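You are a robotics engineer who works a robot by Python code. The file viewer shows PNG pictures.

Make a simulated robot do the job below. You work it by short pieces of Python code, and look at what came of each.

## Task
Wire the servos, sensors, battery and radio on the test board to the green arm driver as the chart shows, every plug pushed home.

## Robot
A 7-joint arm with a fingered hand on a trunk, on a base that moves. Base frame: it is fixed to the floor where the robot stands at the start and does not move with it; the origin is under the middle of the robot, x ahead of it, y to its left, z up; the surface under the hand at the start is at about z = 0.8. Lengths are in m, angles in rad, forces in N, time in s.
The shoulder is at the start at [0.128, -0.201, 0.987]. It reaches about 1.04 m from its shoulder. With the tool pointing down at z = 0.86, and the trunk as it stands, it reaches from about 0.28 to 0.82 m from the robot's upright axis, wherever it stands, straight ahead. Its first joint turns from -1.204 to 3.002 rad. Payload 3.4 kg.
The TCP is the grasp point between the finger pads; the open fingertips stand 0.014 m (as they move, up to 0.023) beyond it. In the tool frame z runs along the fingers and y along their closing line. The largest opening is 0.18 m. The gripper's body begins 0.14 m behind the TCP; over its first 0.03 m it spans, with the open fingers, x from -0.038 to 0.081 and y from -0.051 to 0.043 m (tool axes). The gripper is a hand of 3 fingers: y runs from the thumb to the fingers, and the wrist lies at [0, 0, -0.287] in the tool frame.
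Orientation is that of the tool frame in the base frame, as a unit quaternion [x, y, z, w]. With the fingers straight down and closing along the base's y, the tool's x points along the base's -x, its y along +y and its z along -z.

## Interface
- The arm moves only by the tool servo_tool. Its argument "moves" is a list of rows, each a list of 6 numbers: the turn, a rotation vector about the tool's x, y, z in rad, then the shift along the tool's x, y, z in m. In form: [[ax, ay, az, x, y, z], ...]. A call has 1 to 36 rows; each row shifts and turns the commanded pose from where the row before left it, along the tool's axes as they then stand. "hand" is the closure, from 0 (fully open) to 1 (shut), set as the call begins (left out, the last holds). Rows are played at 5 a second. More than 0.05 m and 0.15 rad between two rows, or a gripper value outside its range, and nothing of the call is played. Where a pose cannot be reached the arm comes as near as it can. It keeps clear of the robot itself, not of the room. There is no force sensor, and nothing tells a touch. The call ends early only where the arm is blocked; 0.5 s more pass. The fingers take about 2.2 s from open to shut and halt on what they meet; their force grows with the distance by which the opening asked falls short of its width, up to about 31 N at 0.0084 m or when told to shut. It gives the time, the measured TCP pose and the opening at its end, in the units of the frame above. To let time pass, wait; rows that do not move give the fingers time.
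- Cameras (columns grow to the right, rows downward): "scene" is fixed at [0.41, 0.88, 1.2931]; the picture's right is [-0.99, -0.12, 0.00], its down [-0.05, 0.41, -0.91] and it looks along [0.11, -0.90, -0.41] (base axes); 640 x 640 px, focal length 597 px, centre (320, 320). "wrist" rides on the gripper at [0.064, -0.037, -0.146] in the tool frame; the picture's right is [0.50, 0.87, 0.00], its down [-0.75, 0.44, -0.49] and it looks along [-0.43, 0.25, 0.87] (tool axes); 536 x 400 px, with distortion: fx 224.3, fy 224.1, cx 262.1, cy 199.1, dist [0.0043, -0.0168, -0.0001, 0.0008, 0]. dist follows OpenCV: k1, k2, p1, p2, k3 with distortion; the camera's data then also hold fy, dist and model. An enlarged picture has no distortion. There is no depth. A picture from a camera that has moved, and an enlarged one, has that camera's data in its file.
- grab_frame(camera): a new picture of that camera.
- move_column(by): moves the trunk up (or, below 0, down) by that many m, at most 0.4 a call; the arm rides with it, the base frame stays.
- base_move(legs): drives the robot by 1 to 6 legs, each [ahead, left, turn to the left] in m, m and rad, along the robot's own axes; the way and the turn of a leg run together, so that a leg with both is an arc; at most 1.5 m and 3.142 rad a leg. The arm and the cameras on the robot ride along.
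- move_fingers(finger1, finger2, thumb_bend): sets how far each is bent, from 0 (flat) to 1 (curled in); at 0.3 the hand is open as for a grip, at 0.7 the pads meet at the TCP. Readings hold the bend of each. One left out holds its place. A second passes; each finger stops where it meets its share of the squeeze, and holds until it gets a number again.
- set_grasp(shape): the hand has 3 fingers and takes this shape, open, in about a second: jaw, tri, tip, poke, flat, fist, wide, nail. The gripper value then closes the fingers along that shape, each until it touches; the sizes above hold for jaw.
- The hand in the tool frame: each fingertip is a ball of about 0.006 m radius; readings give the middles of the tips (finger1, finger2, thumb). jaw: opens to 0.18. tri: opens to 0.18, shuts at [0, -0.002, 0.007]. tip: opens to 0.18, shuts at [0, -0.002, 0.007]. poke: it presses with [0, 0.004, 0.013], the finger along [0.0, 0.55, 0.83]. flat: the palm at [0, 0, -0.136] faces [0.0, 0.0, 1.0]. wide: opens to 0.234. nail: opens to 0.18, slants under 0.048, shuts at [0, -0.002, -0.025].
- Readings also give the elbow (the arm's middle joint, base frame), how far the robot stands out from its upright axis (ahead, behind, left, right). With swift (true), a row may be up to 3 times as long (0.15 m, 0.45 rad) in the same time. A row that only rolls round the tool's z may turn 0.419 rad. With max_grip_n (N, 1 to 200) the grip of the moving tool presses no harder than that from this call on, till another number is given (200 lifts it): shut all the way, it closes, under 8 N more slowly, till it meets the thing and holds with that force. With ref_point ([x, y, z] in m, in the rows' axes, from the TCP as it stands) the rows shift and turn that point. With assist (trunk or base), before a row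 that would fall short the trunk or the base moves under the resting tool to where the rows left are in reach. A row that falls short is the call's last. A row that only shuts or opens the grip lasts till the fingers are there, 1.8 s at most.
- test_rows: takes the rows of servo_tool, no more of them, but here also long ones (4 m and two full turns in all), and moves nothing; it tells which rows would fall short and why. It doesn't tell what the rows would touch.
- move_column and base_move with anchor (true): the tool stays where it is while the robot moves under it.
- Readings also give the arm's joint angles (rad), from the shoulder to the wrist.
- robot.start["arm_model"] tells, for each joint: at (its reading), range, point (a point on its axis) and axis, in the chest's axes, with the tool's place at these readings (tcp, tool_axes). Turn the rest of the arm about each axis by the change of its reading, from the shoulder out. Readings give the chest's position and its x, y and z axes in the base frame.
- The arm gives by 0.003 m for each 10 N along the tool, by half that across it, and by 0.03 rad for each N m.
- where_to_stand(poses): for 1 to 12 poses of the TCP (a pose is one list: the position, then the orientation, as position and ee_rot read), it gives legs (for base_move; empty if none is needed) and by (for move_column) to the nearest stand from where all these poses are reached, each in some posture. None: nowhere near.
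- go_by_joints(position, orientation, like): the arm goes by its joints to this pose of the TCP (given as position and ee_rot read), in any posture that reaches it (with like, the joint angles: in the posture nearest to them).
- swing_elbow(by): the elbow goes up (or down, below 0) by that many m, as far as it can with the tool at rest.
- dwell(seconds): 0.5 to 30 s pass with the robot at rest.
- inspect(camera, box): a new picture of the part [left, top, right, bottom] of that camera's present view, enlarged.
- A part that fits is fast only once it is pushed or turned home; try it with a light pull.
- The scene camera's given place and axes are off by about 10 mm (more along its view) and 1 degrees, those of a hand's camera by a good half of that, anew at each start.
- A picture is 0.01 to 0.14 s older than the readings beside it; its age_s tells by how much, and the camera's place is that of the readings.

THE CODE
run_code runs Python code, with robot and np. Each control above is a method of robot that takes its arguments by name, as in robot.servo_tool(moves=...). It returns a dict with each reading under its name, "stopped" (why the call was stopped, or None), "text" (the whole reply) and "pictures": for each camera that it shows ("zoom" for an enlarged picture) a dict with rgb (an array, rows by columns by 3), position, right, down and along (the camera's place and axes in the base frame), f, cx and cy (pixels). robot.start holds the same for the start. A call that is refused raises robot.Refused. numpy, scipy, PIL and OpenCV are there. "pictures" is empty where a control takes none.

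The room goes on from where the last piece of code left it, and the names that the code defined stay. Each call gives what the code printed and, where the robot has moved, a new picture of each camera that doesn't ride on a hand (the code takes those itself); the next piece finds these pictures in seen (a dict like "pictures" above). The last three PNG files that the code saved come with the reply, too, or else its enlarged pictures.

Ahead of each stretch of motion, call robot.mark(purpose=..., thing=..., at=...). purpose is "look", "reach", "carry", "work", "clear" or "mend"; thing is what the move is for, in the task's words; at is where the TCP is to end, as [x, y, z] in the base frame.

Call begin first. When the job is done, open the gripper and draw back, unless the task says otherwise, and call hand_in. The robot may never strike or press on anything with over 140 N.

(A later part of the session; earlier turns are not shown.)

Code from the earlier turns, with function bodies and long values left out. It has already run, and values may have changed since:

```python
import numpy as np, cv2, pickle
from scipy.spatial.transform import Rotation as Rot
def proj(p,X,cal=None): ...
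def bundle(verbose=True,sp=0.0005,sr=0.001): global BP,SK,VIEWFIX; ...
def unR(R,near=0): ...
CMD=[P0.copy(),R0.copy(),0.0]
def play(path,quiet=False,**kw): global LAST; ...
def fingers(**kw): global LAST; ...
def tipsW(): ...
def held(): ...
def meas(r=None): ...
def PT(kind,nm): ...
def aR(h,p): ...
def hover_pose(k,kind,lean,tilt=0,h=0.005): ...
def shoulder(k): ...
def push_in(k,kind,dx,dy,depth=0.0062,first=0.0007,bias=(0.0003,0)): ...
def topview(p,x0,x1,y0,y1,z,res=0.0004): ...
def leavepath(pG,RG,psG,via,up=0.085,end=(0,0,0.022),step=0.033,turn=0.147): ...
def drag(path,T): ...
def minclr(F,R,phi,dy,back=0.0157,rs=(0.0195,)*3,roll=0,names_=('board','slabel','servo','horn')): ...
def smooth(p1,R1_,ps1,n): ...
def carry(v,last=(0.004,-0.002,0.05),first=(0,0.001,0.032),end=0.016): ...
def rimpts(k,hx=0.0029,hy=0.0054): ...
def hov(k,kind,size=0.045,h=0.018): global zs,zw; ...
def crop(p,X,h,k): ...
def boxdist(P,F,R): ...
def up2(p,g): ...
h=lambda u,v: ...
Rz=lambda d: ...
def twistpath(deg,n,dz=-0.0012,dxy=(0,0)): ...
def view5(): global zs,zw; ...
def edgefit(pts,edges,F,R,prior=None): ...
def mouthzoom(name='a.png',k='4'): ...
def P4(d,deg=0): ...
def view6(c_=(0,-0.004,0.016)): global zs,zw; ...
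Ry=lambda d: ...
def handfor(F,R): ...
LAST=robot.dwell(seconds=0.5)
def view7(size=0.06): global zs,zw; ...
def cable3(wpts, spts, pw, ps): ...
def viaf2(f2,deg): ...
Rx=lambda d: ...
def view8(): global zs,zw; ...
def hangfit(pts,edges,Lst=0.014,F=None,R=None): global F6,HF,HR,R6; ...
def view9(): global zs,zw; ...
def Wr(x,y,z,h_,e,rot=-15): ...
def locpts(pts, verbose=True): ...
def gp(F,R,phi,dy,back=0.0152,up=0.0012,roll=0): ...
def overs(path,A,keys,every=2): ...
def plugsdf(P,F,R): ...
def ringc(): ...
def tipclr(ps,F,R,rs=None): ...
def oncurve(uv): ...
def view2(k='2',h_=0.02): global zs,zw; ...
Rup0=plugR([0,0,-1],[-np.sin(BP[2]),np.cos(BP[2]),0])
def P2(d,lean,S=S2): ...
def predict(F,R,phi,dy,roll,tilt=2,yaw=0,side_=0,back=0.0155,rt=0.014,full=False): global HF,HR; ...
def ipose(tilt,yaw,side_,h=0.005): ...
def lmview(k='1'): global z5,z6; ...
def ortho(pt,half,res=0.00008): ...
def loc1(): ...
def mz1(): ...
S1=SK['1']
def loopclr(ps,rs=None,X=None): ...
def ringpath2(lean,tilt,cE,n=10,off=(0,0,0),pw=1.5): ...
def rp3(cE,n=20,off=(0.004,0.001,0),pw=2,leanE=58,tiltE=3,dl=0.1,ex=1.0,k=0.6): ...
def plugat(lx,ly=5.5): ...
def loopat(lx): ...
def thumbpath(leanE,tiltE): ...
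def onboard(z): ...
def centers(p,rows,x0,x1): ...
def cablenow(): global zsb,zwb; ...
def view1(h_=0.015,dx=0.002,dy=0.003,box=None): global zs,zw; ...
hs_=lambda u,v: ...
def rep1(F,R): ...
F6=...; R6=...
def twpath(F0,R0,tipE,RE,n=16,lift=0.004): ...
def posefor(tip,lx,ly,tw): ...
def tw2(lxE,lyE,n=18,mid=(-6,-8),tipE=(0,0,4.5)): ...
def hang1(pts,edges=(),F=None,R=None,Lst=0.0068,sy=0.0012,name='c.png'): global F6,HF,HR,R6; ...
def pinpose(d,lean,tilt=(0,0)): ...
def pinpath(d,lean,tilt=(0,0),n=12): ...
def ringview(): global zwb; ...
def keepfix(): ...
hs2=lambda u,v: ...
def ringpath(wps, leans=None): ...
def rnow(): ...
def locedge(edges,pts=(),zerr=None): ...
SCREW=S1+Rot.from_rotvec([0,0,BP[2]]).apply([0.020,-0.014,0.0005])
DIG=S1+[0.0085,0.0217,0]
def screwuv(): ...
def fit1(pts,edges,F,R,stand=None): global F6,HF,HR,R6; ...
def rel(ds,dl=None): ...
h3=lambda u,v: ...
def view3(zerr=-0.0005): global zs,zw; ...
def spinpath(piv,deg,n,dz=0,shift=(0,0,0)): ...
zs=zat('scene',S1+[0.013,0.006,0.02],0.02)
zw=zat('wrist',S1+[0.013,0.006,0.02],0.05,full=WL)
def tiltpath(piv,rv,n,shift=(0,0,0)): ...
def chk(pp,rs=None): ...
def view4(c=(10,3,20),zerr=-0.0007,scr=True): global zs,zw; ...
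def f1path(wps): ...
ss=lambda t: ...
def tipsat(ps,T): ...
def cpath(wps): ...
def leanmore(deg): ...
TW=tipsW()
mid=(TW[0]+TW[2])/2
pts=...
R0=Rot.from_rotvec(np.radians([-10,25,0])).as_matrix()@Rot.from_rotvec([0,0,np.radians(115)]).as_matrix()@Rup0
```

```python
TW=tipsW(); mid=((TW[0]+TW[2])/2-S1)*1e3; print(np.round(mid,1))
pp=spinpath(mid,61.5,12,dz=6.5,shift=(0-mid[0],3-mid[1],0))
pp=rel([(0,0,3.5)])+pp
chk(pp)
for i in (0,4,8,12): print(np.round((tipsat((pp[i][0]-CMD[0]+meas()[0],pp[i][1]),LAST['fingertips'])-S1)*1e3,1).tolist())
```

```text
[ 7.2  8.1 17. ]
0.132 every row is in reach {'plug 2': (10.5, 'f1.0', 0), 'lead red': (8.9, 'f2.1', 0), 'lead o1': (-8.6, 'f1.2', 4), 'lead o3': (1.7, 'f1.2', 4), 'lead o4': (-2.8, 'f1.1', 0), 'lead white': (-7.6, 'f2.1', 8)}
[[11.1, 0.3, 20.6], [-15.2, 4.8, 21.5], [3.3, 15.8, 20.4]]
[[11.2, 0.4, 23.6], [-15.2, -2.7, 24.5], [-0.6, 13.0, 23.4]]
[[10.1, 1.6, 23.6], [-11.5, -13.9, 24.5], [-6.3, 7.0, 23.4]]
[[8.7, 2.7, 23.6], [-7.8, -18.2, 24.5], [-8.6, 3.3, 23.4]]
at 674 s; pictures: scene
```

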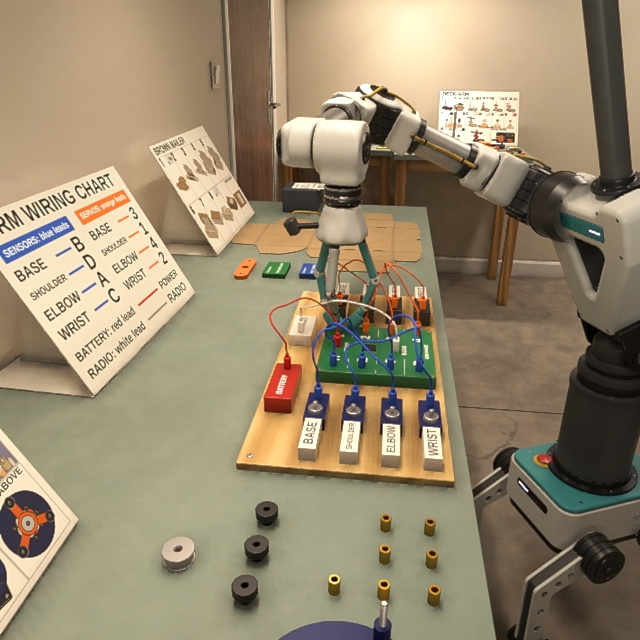

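```python
robot.mark(purpose='carry',thing='orange plug to socket 1',at=pp[-1][0].tolist())
play(pp); view4((0,1,16),scr=False)
```

```text
t 676.6 stop None p [ 0.4607 -0.0685  0.8653] err mm [ 1.1 -0.5 -0.2] (read [ 1.6 -0.1 -0.6] ) mrad [-4.3 -1.4 -3.9] q [ 2.33  0.4  -1.77  1.46 -1.2   1.58 -0.96]
   bend [0.66, 0.65, 0.7] tips [[13.1, 6.4, 8.3], [-14.7, 9.0, 6.8], [0.1, -6.2, 8.1]]
tips [[10.4, 3.1, 22.6], [-6.9, -18.8, 24.1], [-7.7, 2.4, 22.7]]
at 677 s; pictures: scene, a.png, b.png, c.png
```

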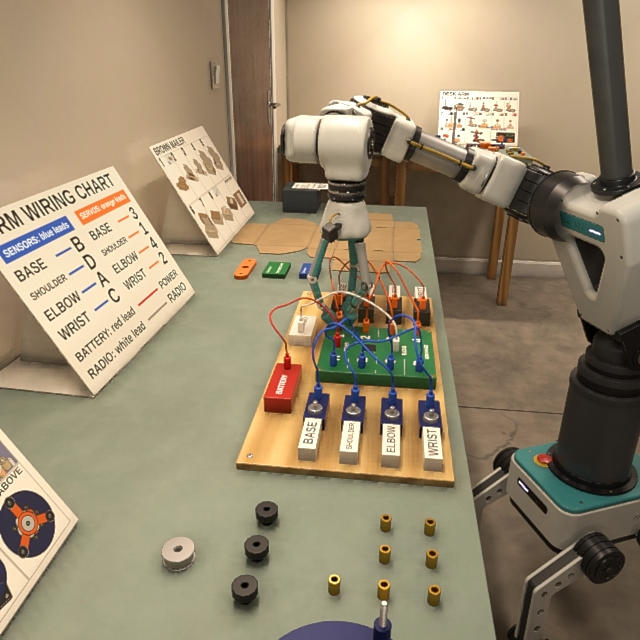

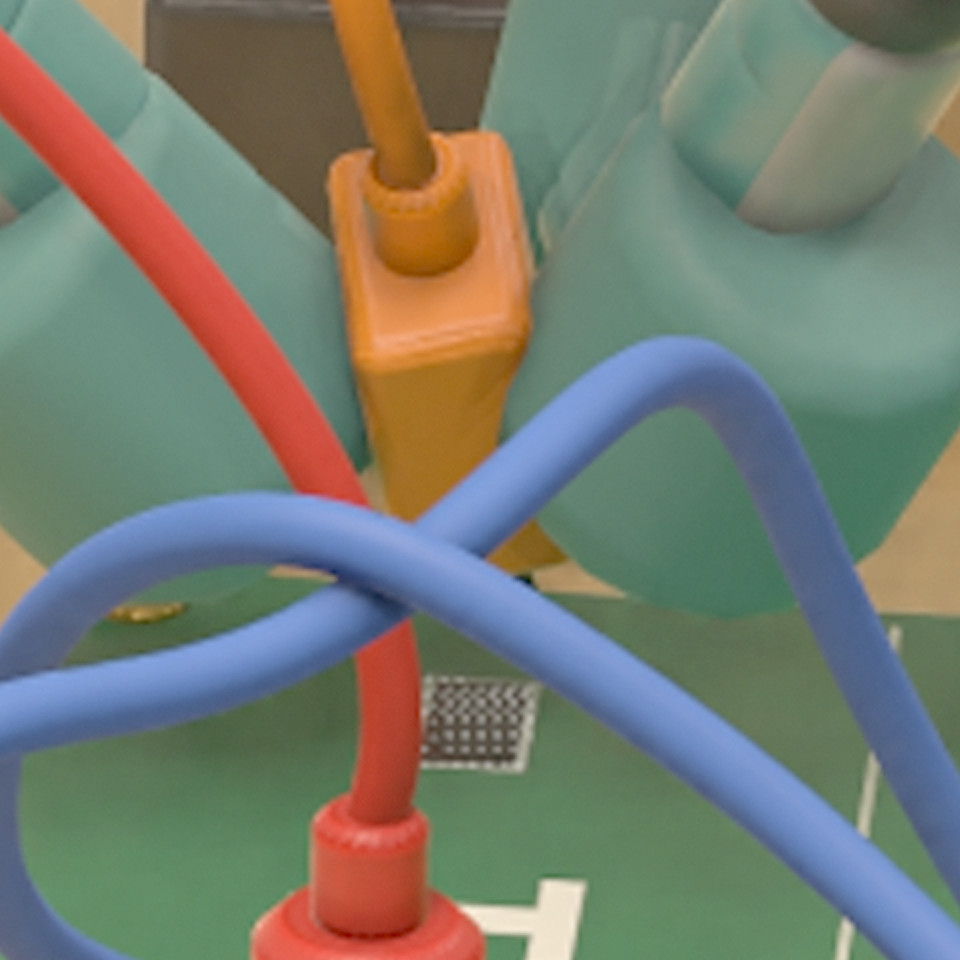

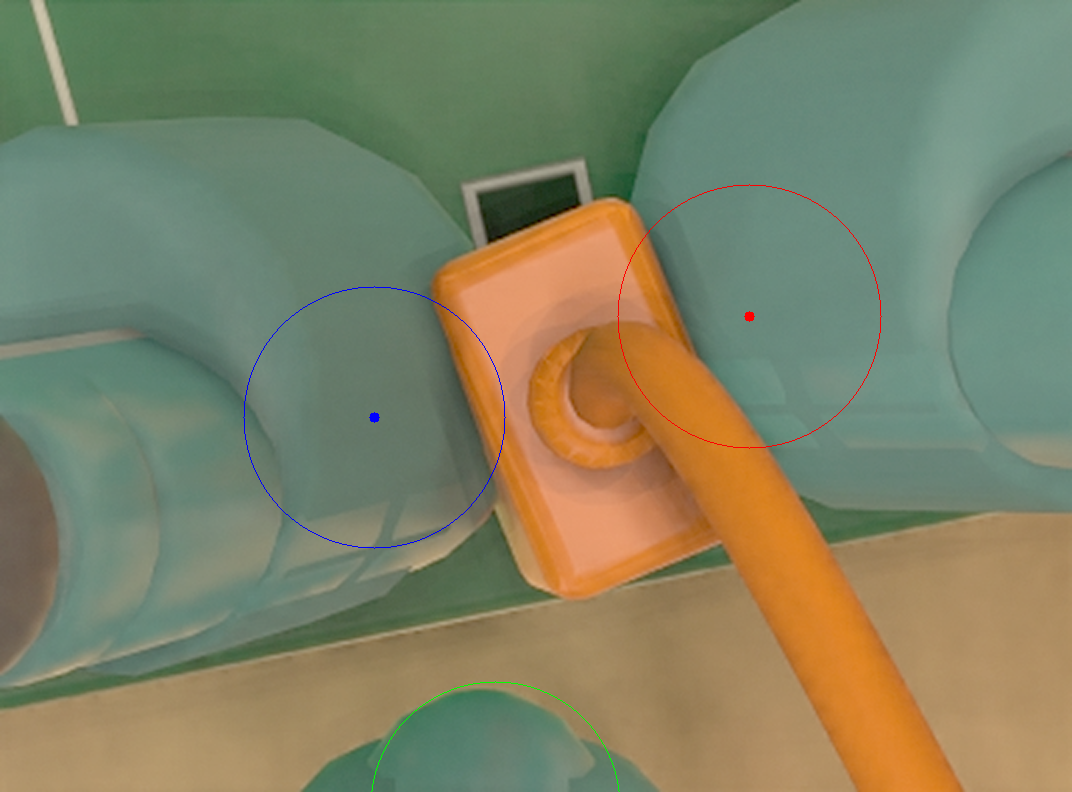

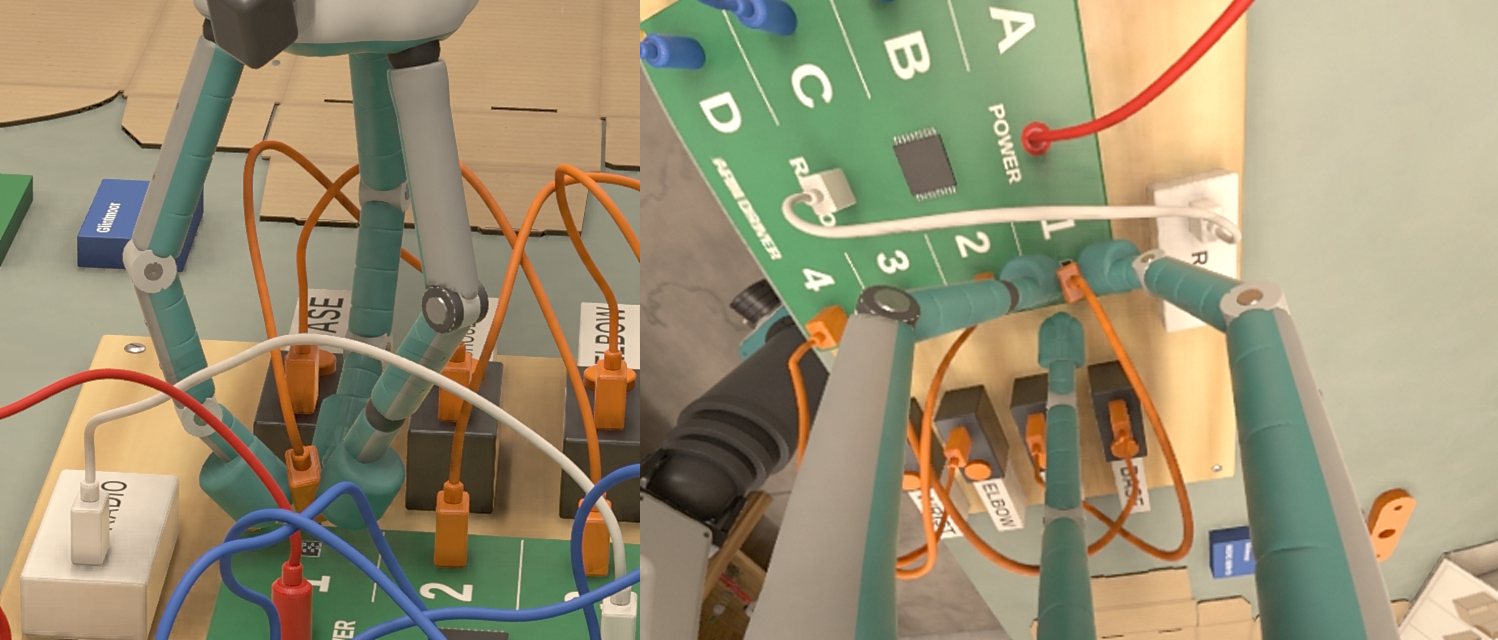

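```python
Q=rimpts('1',0.0032,0.0057)
locedge([],[(zw,Q[0],h(460,184)),(zw,Q[1],h(586,157))],zerr=-0.0008)
F0,R0=held()
pts=[('w','rt1',h(428,277)),('w','rb1',h(625,192)),('w','rt2',h(566,605)),('w','ft2',h(528,585)),('w',[0,0,-0.026],h(600,395)),
     ('s','rb1',h3(356,372)),('s','rt1',h3(534,340)),('s','rt2',h3(503,127)),('s','rb2',h3(326,160)),('s',[0,0,-0.026],h3(413,172)),('s','ft1',h3(562,560))]
fit1(pts[:-1],[('w','rb1','rb2',h(695,355)),('w','rt2','rb2',h(700,551)),('s','rb1','fb1',h3(385,505))],F0,R0)
print(np.round((tipsW()-S1)*1e3,1).tolist())
```

```text
fix [-0.5 -1.   0.   1.2 -0.6 -0.1] [ 0.12 -0.05 -0.14  0.03 -0.  ] true err [ 0.7  0.7 -0.8]
res [ 0.8 -0.3 -0.3  0.6  0.  -0.5  0.4  0.   0.3  0.   0.4 -0.3 -0.9  0.1 -0.4  0.4  1.  -0.1 -0.1 -0.1 -0.9  0.3  0.6]
front [-0.1 -2.1 13.3] tongue [-1.2 -5.2  6.6] top leans [ 8.2 24.1] twist 190.3 boot [ 3.6  8.5 36.8]
  corners [[0.1, -0.9, 4.4], [-3.8, -1.2, 5.2], [1.4, -9.1, 7.9], [-2.5, -9.4, 8.7]]
tips in plug [[-1.0, -8.8, -11.8], [17.0, 10.0, -1.8], [-2.9, 9.0, -9.2]] ringc in plug [ 8.   0.5 -6.7]
[[10.1, 4.3, 22.0], [-7.3, -17.6, 23.5], [-8.0, 3.6, 22.1]]
at 677 s; pictures: a.png
```

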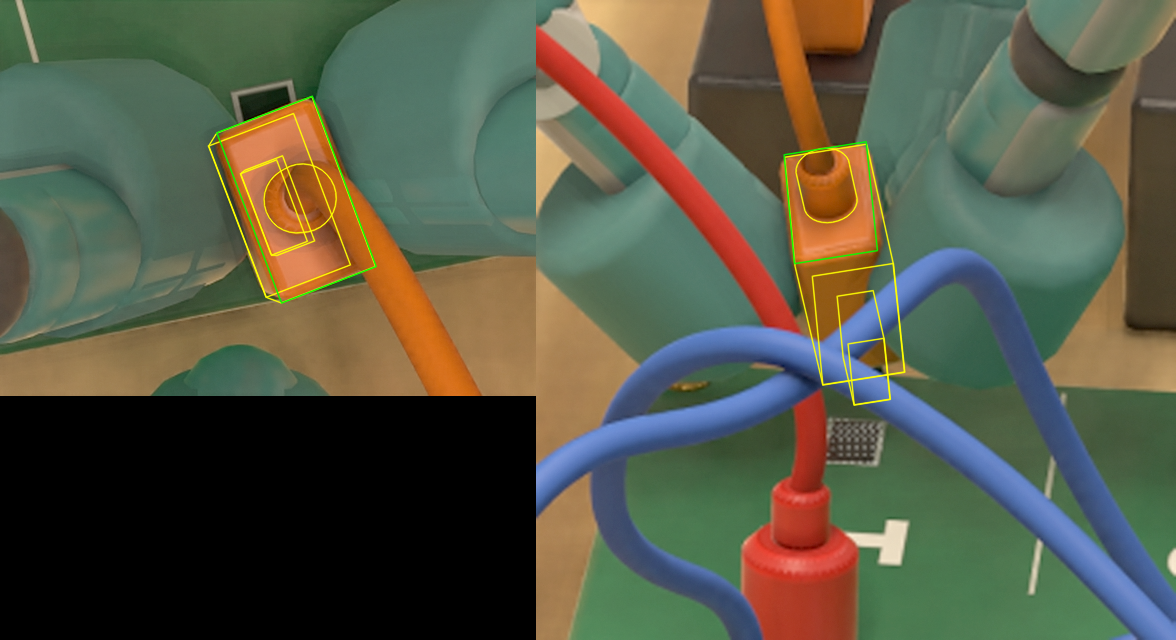

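```python
P,Rt=meas(); TW=tipsW(); mid=(TW[0]+TW[2])/2; ax=(TW[0]-TW[2])/np.linalg.norm(TW[0]-TW[2])
for piv in (0,8,16,24):
    D=Rot.from_rotvec(ax*np.radians(piv)).as_matrix(); F_,R_=mid+D@(F6-mid),D@R6
    out=[]
    for r in (17,14,12,10,8):
        X=P+Rt@np.array([-r*0.866e-3,r*0.5e-3,0.007]); out.append((r,round(float(plugsdf(X,F_,R_)[0]*1e3-6.2),1),np.round((X-F_)@R_*1e3,1).tolist()))
    print(piv,np.round(-np.degrees(np.arcsin(R_[:2,2])),1),out)
print(LAST['finger_gap'],LAST['bend'])
```

```text
0 [ 8.2 24.1] [(17, 4.2, [16.6, 10.3, -1.7]), (14, 1.6, [14.1, 9.4, -3.0]), (12, -0.1, [12.4, 8.8, -3.9]), (10, -1.6, [10.7, 8.2, -4.7]), (8, -2.9, [9.0, 7.6, -5.6])]
8 [ 8.5 16.2] [(17, 5.1, [17.4, 10.8, -4.5]), (14, 2.4, [14.7, 9.9, -5.4]), (12, 0.6, [12.9, 9.2, -6.0]), (10, -1.1, [11.1, 8.6, -6.6]), (8, -2.5, [9.4, 7.9, -7.2])]
16 [8.8 8.3] [(17, 5.7, [17.8, 11.3, -7.3]), (14, 2.9, [15.0, 10.3, -7.9]), (12, 1.1, [13.2, 9.6, -8.2]), (10, -0.7, [11.4, 8.9, -8.6]), (8, -2.2, [9.5, 8.2, -8.9])]
24 [9.1 0.4] [(17, 6.0, [17.8, 11.8, -10.2]), (14, 3.1, [15.0, 10.6, -10.4]), (12, 1.3, [13.2, 9.9, -10.4]), (10, -0.5, [11.3, 9.2, -10.5]), (8, -2.0, [9.5, 8.4, -10.6])]
0.0026 [0.66, 0.65, 0.7]
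at 677 s; pictures: none, as the robot has not moved
```

```python
P,Rt=meas()
def plugpath(tipE,lx,ly,tw,n):
    P,Rt=meas(); F0,R0=held(); dP=CMD[0]-P; dR=CMD[1]@Rt.T
    RE=Rot.from_rotvec(np.radians([-ly,lx,0])).as_matrix()@Rot.from_rotvec([0,0,np.radians(tw)]).as_matrix()@Rup0
    t0=F0+0.0073*R0[:,2]; tE=S1+np.array(tipE)*1e-3; D=Rot.from_matrix(RE@R0.T).as_rotvec(); out=[]; ps=CMD[2]
    for t in np.arange(1,n+1)/n:
        s=t-0.5*np.sin(2*np.pi*t)/(2*np.pi); R=Rot.from_rotvec(D*s).as_matrix()@R0; tip=t0+(tE-t0)*s
        p,Rh=handfor(tip-0.0073*R[:,2],R); Rh=dR@Rh; ps=unR(Rh,ps)[1]; out.append((p+dP,Rh,ps))
    return out
pp=plugpath((0,0,3.2),0,5,180,7); chk(pp)
print(np.round((tipsat((pp[-1][0]-CMD[0]+P,pp[-1][1]),LAST['fingertips'])-S1)*1e3,1).tolist(), np.round(-np.degrees(np.arcsin(pp[-1][1][:2,2])),1), np.degrees(BP[2]))
```

```text
0.083 every row is in reach {'lead white': (2.5, 'f0.1', 0), 'lead o1': (-7.5, 'f1.2', 0), 'driver': (8.6, 'f1.0', 6), 'lead o4': (11.5, 'f2.1', 6)}
[[8.8, 2.5, 22.2], [-10.4, -15.9, 13.7], [-8.9, 4.5, 19.3]] [-11.3 -17.8] -1.3666453054640866
at 677 s; pictures: scene
```

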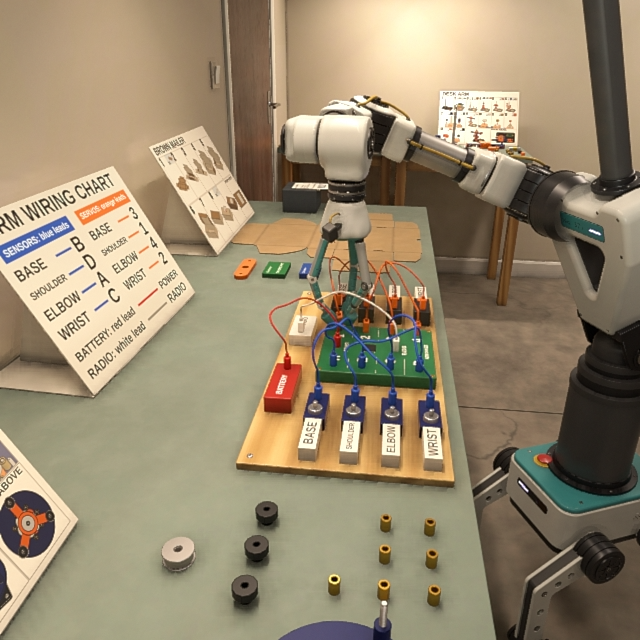

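```python
robot.mark(purpose='carry',thing='orange plug to socket 1',at=pp[-1][0].tolist())
play(pp); view4((0,1,14),scr=False); rep1(*held())
```

```text
t 678.6 stop None p [ 0.457 -0.069  0.861] err mm [ 0.4  0.9 -0.3] (read [ 1.3 -0.3  0.2] ) mrad [-2.3 -1.  -2.3] q [ 2.35  0.63 -1.73  1.84 -1.43  1.27 -0.64]
   bend [0.66, 0.65, 0.7] tips [[13.1, 6.4, 8.3], [-14.7, 9.0, 6.8], [0.4, -6.0, 6.3]]
tips [[8.5, 2.7, 22.7], [-10.7, -15.7, 14.2], [-9.2, 4.2, 21.6]]
front [-0.3  0.9 10.9] tongue [-0.3  0.2  3.5] top leans [-0.  5.] twist 180.1 boot [-0.3  3.1 36.8]
  corners [[1.8, 4.7, 3.1], [-2.2, 4.7, 3.1], [1.6, -4.3, 3.9], [-2.4, -4.2, 3.9]]
at 679 s; pictures: scene, a.png, b.png, c.png
```

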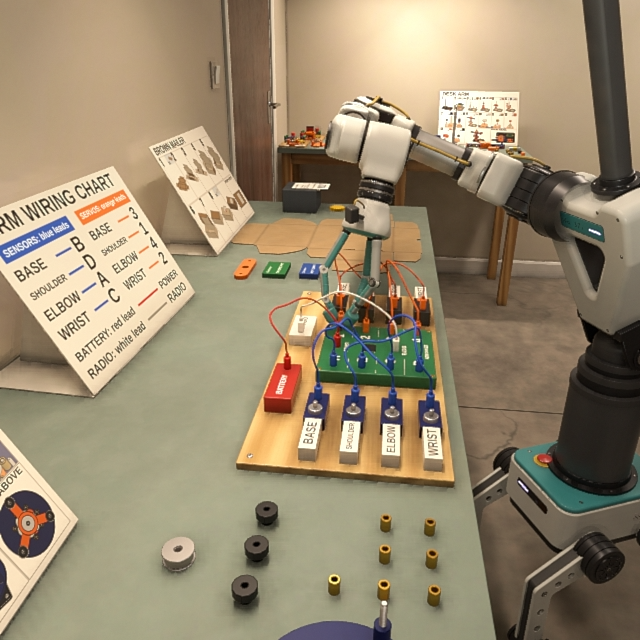

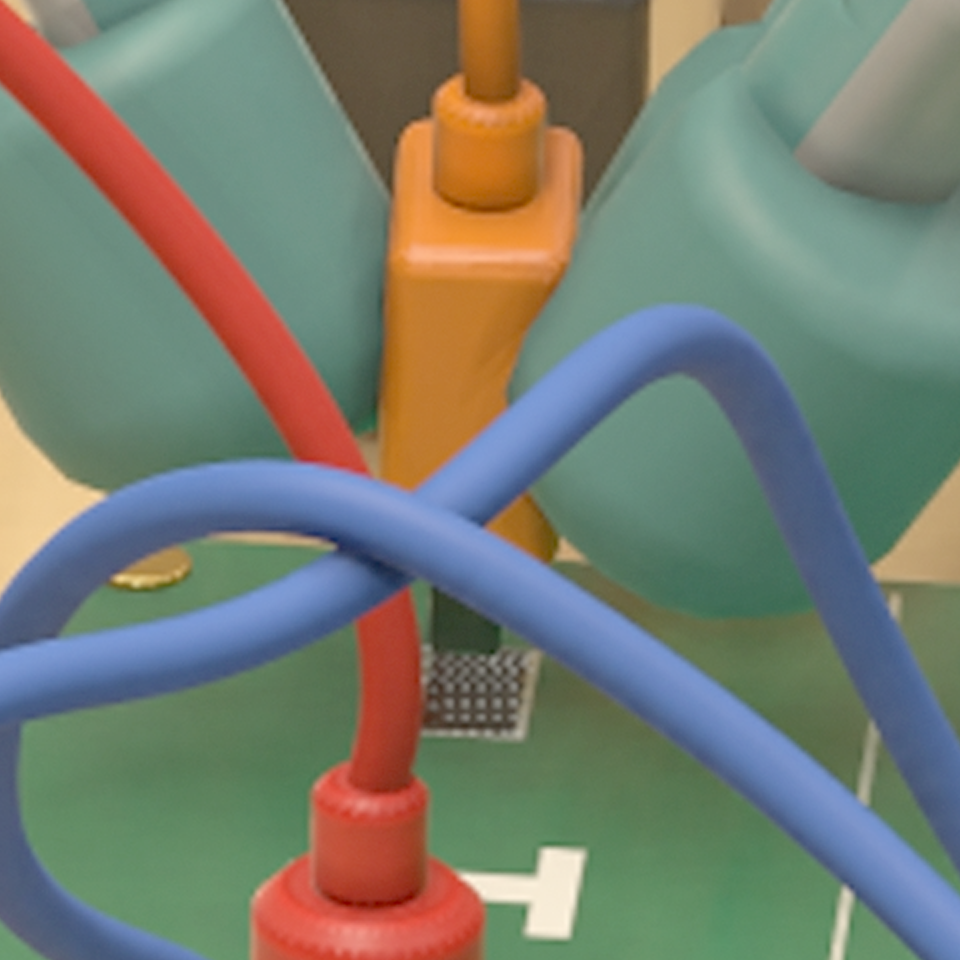

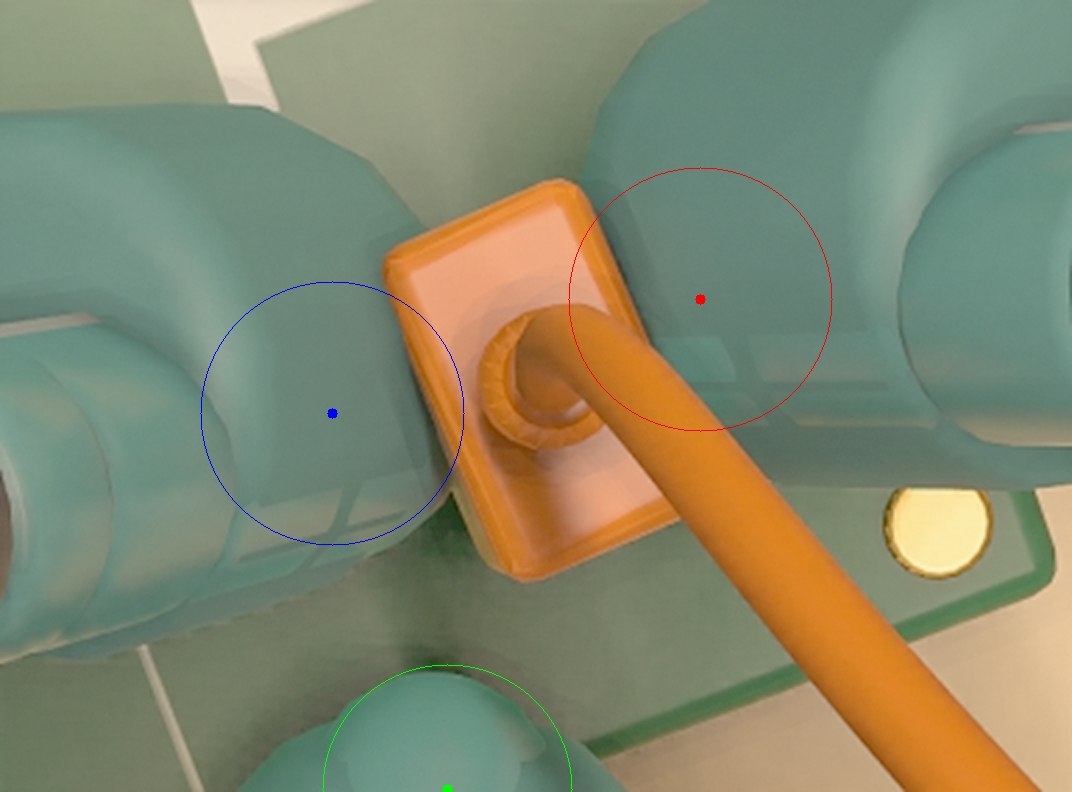

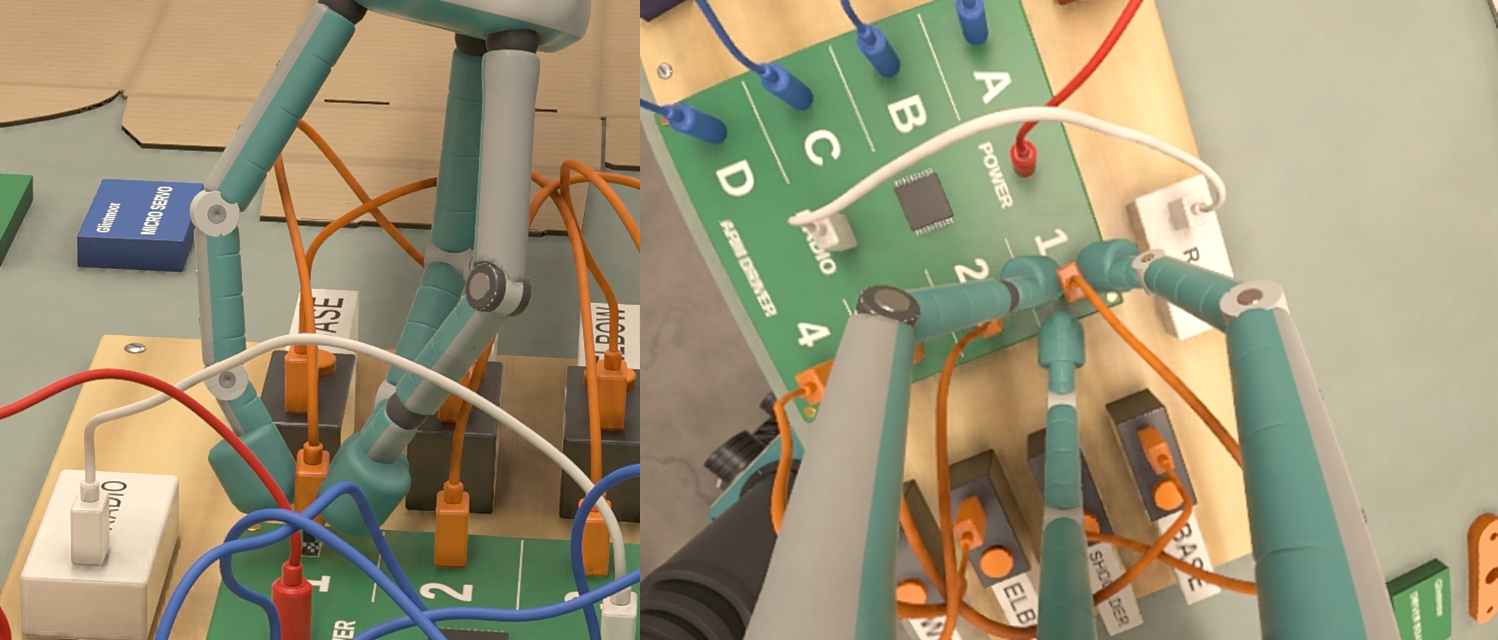

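```python
locedge([],[(zw,SCREW,h(938,523))],zerr=-0.0005)
print(np.round(proj(zw,DIG)*2), [np.round(proj(zs,q)*2-160) for q in Q])
F0,R0=held()
pts=[('w','rt1',h(379,259)),('w','rb1',h(574,172)),('w','rt2',h(518,587)),('w',[0,0,-0.026],h(553,378)),
     ('s','rb1',h3(388,268)),('s','rt1',h3(566,274)),('s','rt2',h3(584,128)),('s','rb2',h3(402,120)),('s',[0,0,-0.026],h3(490,98)),('s','ft1',h3(558,570)),('s',[-0.0045,-0.002,0.0073],h3(431,649)),('s',[-0.0045,0.002,0.0073],h3(501,652))]
fit1(pts,[('w','rb1','rb2',h(645,335)),('w','rt2','rb2',h(660,530)),('s','rb1','fb1',h3(380,450))],F0,R0)
print(np.round((tipsW()-S1)*1e3,1).tolist())
```

```text
fix [ 0.2 -0.6  0.1  0.7  0.3 -0.1] [ 0.   -0.01  0.01] true err [ 0.9  1.4 -0.5]
[493. -43.] [array([523., 741.]), array([406., 734.]), array([426., 645.]), array([542., 652.])]
res [ 0.6  0.  -0.4  0.8  0.2 -0.2 -0.1 -0.2  0.4 -0.1 -0.9  0.1 -0.8 -0.3  0.8 -0.3 -0.3 -0.2 -0.9  0.2 -0.   0.2  0.1  0.3 -0.9  0.2  0.6]
front [ 0.2  0.2 11.9] tongue [ 0.2 -0.9  4.5] top leans [-0.5  8.5] twist 181.2 boot [-0.   4.1 37.6]
  corners [[2.3, 3.5, 3.8], [-1.7, 3.5, 3.8], [2.2, -5.4, 5.1], [-1.8, -5.4, 5.1]]
tips in plug [[-1.4, -8.9, -10.9], [15.6, 10.4, 0.0], [-3.0, 8.8, -10.2]] ringc in plug [ 7.4  0.6 -5.8]
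[[9.0, 3.2, 22.5], [-10.2, -15.2, 14.1], [-8.7, 4.7, 21.4]]
at 679 s; pictures: a.png
```

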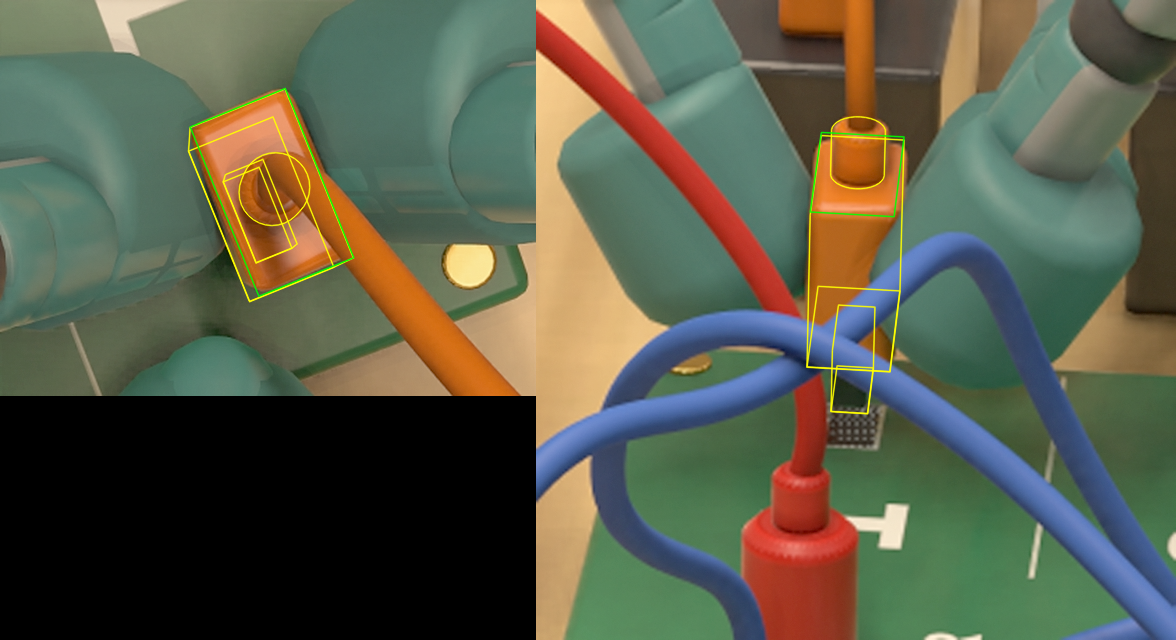

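```python
def cr(n,s=0.0004):
    p=np.array(PT('orange',n)); c=np.array([0,0,-0.01]); return list(p-np.sign(p-c)*s)
pts=[('w',cr('rt1'),h(384,262)),('w',cr('rb1'),h(569,180)),('w',cr('rt2'),h(520,581)),('w',cr('ft2'),h(487,567)),('w',[0,0,-0.0255],h(553,378)),
     ('s',cr('rb1'),h3(394,266)),('s',cr('rt1'),h3(560,272)),('s',cr('rt2'),h3(578,132)),('s',cr('rb2'),h3(406,126)),('s',[0,0,-0.026],h3(490,98)),('s',cr('ft1'),h3(554,564)),('s',[-0.0045,-0.002,0.0073],h3(431,649)),('s',[-0.0045,0.002,0.0073],h3(501,652))]
fit1(pts,[('w','rb1','rb2',h(645,335)),('w','rt2','rb2',h(660,530)),('w','rt1','rb1',h(470,212)),('s','rb1','fb1',h3(380,450))],F6,R6)
print(np.round((tipsW()-S1)*1e3,1).tolist())
```

```text
res [ 0.9 -0.2 -0.4  0.8 -0.  -0.7  0.5  0.2 -0.1 -0.2  0.5 -0.2 -1.  -0.1 -0.7  0.   1.1 -0.1 -0.2 -0.5 -1.  -0.1  0.1  0.3  0.2  0.4 -1.   0.3 -0.4  0.6]
front [-0.   1.  12.1] tongue [0.  0.1 4.7] top leans [-0.1  7. ] twist 180.2 boot [-0.1  4.1 37.9]
  corners [[2.1, 4.5, 4.1], [-1.9, 4.6, 4.1], [1.9, -4.4, 5.2], [-2.1, -4.4, 5.2]]
tips in plug [[-1.2, -9.1, -10.6], [16.5, 9.9, -0.0], [-2.4, 8.7, -9.7]] ringc in plug [ 8.   0.3 -5.6]
[[9.0, 3.2, 22.5], [-10.2, -15.2, 14.1], [-8.7, 4.7, 21.4]]
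at 679 s; pictures: a.png
```

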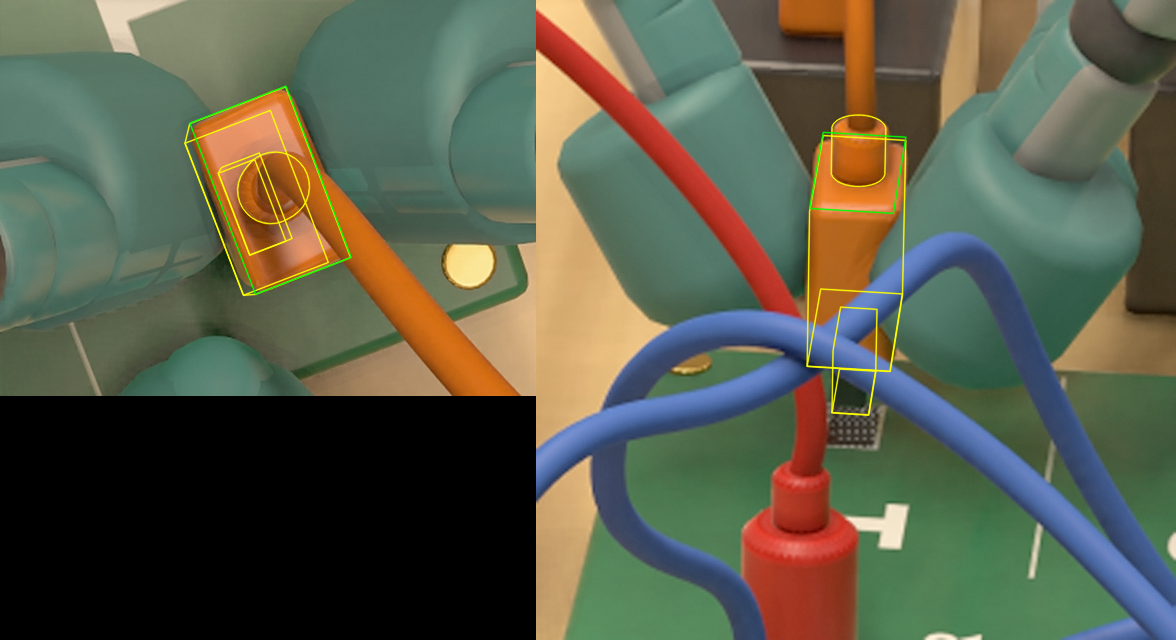

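```python
pp=rel([(0,-0.05,-1.5),(0,-0.15,-3.5),(0,-0.3,-5.3),(0,-0.4,-6.4)])
robot.mark(purpose='work',thing='orange plug into socket 1',at=pp[-1][0].tolist())
play(pp); view4((0,1,12),scr=False); rep1(*held())
```

```text
t 679.8 stop None p [ 0.4566 -0.0712  0.8551] err mm [-0.1 -0.9  0.1] (read [ 2.2 -0.1  0.9] ) mrad [-1.4 -0.8 -5.1] q [ 2.36  0.64 -1.75  1.85 -1.43  1.25 -0.64]
   bend [0.66, 0.65, 0.7] tips [[13.1, 6.4, 8.3], [-14.7, 9.0, 6.8], [0.4, -6.0, 6.3]]
tips [[8.1, 0.5, 16.8], [-11.3, -17.9, 8.3], [-9.7, 2.0, 15.6]]
front [-1.  -1.8  6.3] tongue [-1.  -2.7 -1.1] top leans [-0.1  7. ] twist 180.0 boot [-1.   1.4 32.1]
  corners [[1.1, 1.7, -1.7], [-2.9, 1.8, -1.7], [0.9, -7.2, -0.6], [-3.1, -7.1, -0.6]]
at 680 s; pictures: scene, a.png, b.png, c.png
```

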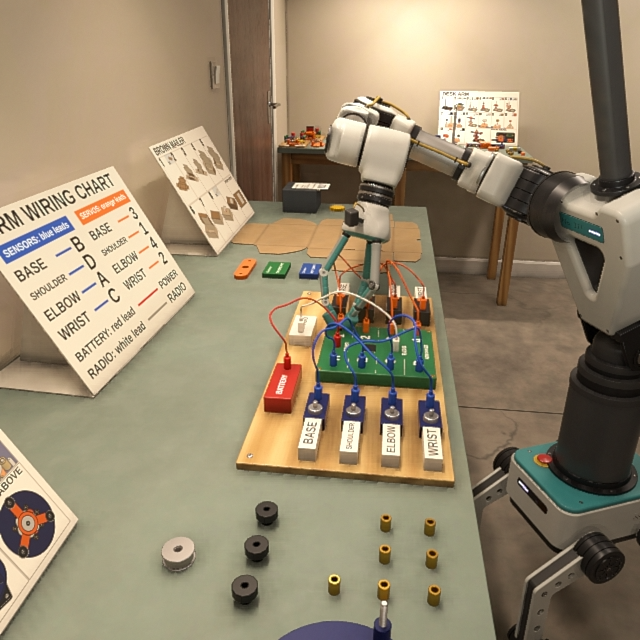

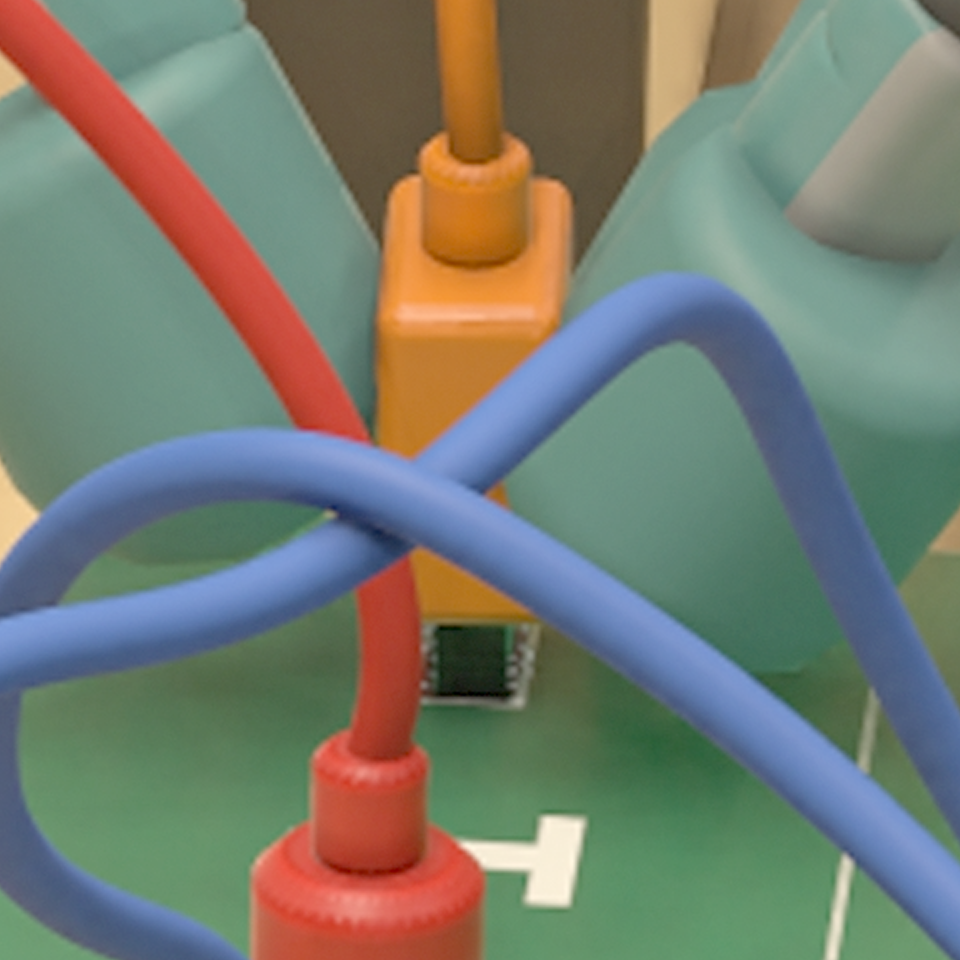

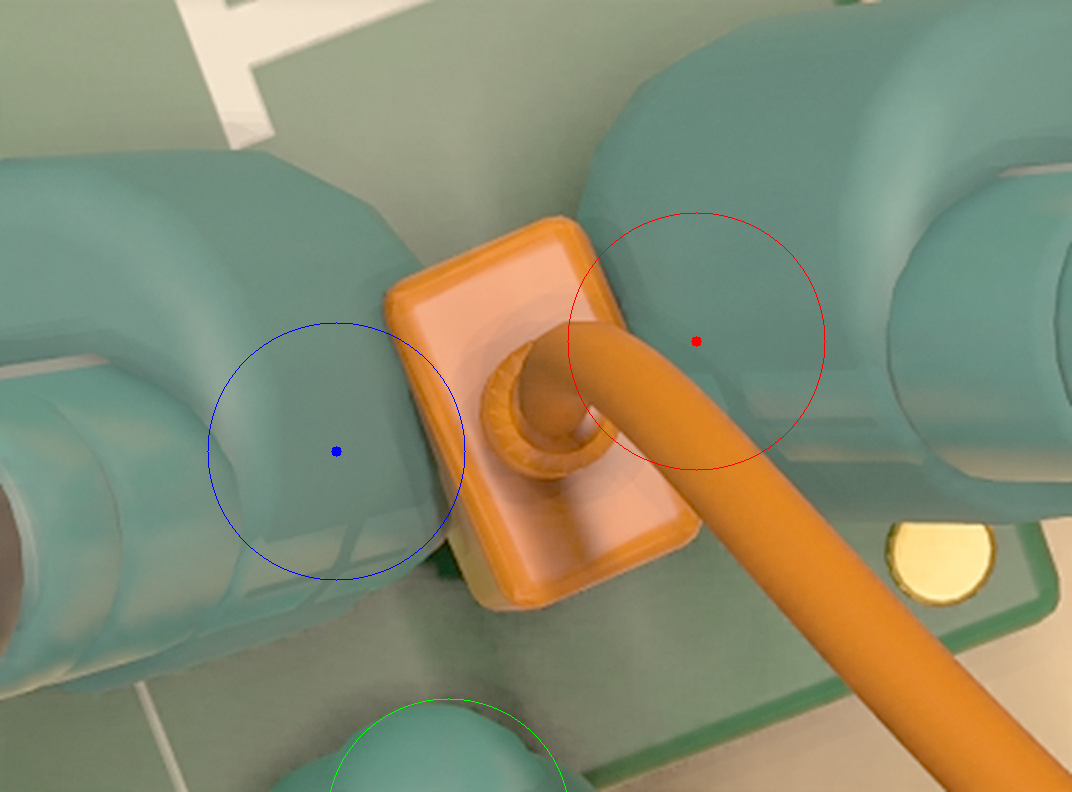

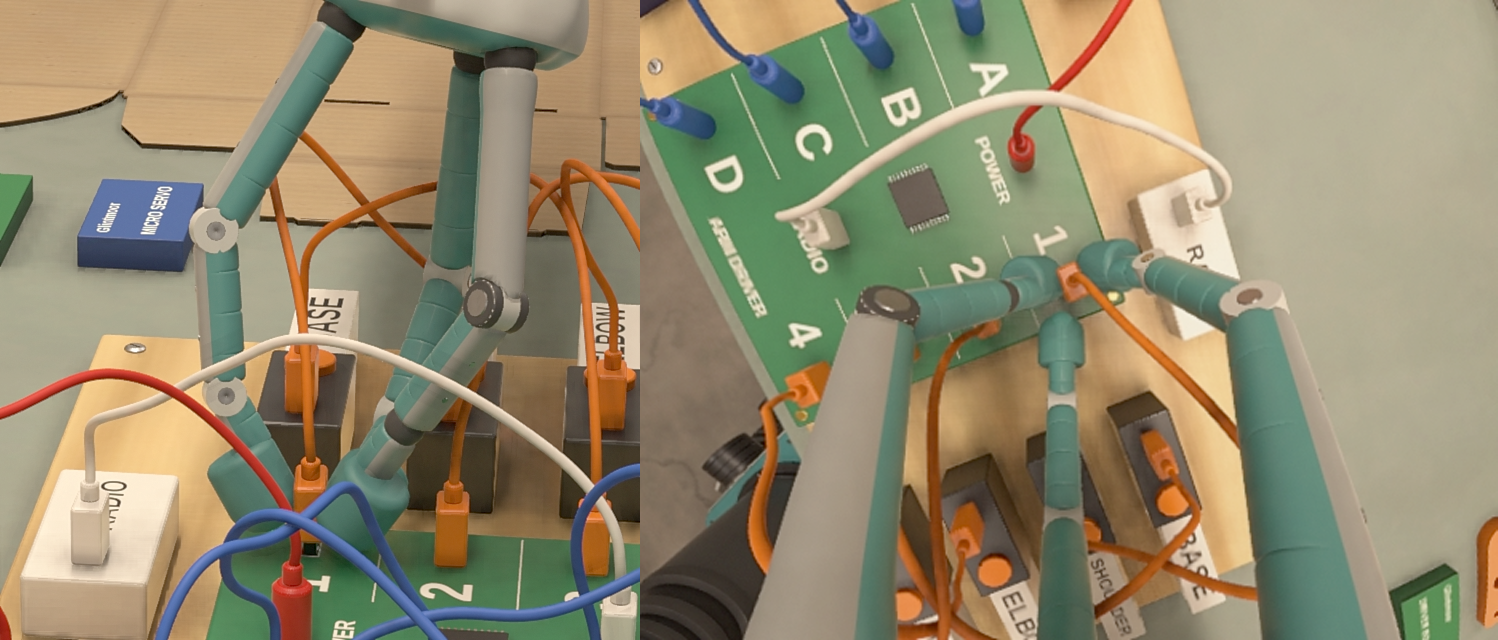

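```python
locedge([],[(zw,SCREW,h(941,551)),(zw,DIG,h(0,0))][:1],zerr=-0.0003)
F0,R0=held(); rep1(F0,R0)
pts=[('w',cr('rt1'),h(386,299)),('w',cr('rb1'),h(567,217)),('w',cr('rt2'),h(522,607)),('w',cr('rb2'),h(698,530)),('w',cr('ft2'),h(485,605)),('w',[0,0,-0.0255],h(552,408)),
     ('s',cr('rb1'),h3(384,322)),('s',cr('rt1'),h3(552,324)),('s',cr('rt2'),h3(568,186)),('s',cr('rb2'),h3(395,182)),('s',[0,0,-0.026],h3(475,156))]
fit1(pts,[('w','rb1','rb2',h(620,310)),('w','rt2','rb2',h(620,574)),('w','rt1','rb1',h(470,250)),('s','rb1','fb1',h3(376,420)),('s','fb1','ft1',h3(470,621)),('s',[-0.0045,-0.002,0],[-0.0045,-0.002,0.0073],h3(436,660)),('s',[-0.0045,0.002,0],[-0.0045,0.002,0.0073],h3(508,680))],F0,R0)
print(np.round((tipsW()-S1)*1e3,1).tolist())
```

```text
fix [ 0.5 -1.6  0.2  1.9  0.6 -0.2] [ 0.01 -0.04  0.02] true err [ 1.2  0.6 -0.2]
front [ 0.3 -0.2  6. ] tongue [ 0.3 -1.1 -1.5] top leans [-0.1  6.9] twist 180.0 boot [ 0.2  2.9 31.8]
  corners [[2.4, 3.3, -2.0], [-1.6, 3.4, -2.0], [2.2, -5.6, -0.9], [-1.8, -5.5, -1.0]]
res [ 1.  -0.2 -0.3  0.8  0.2 -0.6 -0.9  0.2  0.4 -0.1  0.2 -0.2  0.5 -0.1 -1.1  0.1 -0.9  0.   1.   0.  -0.2 -0.5 -0.8  0.3 -0.4  0.6 -0.2 -0.1  0. ]
front [-0.   0.1  6.4] tongue [-0.2 -0.8 -1. ] top leans [1.5 6.8] twist 180.9 boot [ 0.7  3.2 32.2]
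  corners [[1.8, 3.7, -1.6], [-2.2, 3.7, -1.5], [1.8, -5.3, -0.5], [-2.2, -5.2, -0.4]]
tips in plug [[-0.8, -9.1, -10.4], [16.6, 9.8, 0.8], [-2.3, 8.6, -9.0]] ringc in plug [ 8.2  0.3 -5.1]
[[9.4, 2.0, 16.4], [-9.9, -16.3, 7.9], [-8.4, 3.6, 15.3]]
at 680 s; pictures: a.png
```

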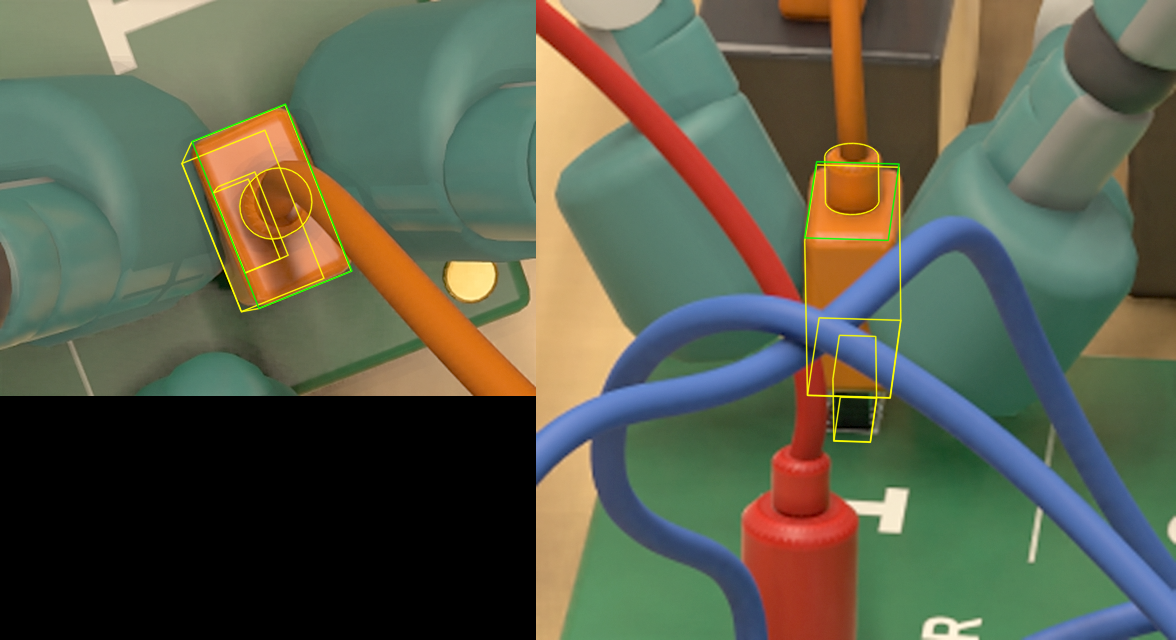

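```python
pp=rel([(0,0.4,0.9),(0,1.1,0.9),(0,1.1,-0.3),(0,1.0,-1.4)])
robot.mark(purpose='work',thing='orange plug into socket 1',at=pp[-1][0].tolist())
play(pp); view4((0,1,12),scr=False)
```

```text
t 680.9 stop None p [ 0.4578 -0.0695  0.8545] err mm [ 1.2 -0.2  1. ] (read [2.8 0.9 0.9] ) mrad [-1.6 -1.6 -3.6] q [ 2.36  0.63 -1.75  1.85 -1.43  1.25 -0.64]
   bend [0.66, 0.65, 0.7] tips [[13.1, 6.4, 8.3], [-14.7, 9.0, 6.8], [0.0, -4.6, 6.7]]
tips [[9.3, 2.2, 16.2], [-10.0, -16.2, 7.7], [-7.8, 2.5, 14.4]]
at 681 s; pictures: scene, a.png, b.png, c.png
```

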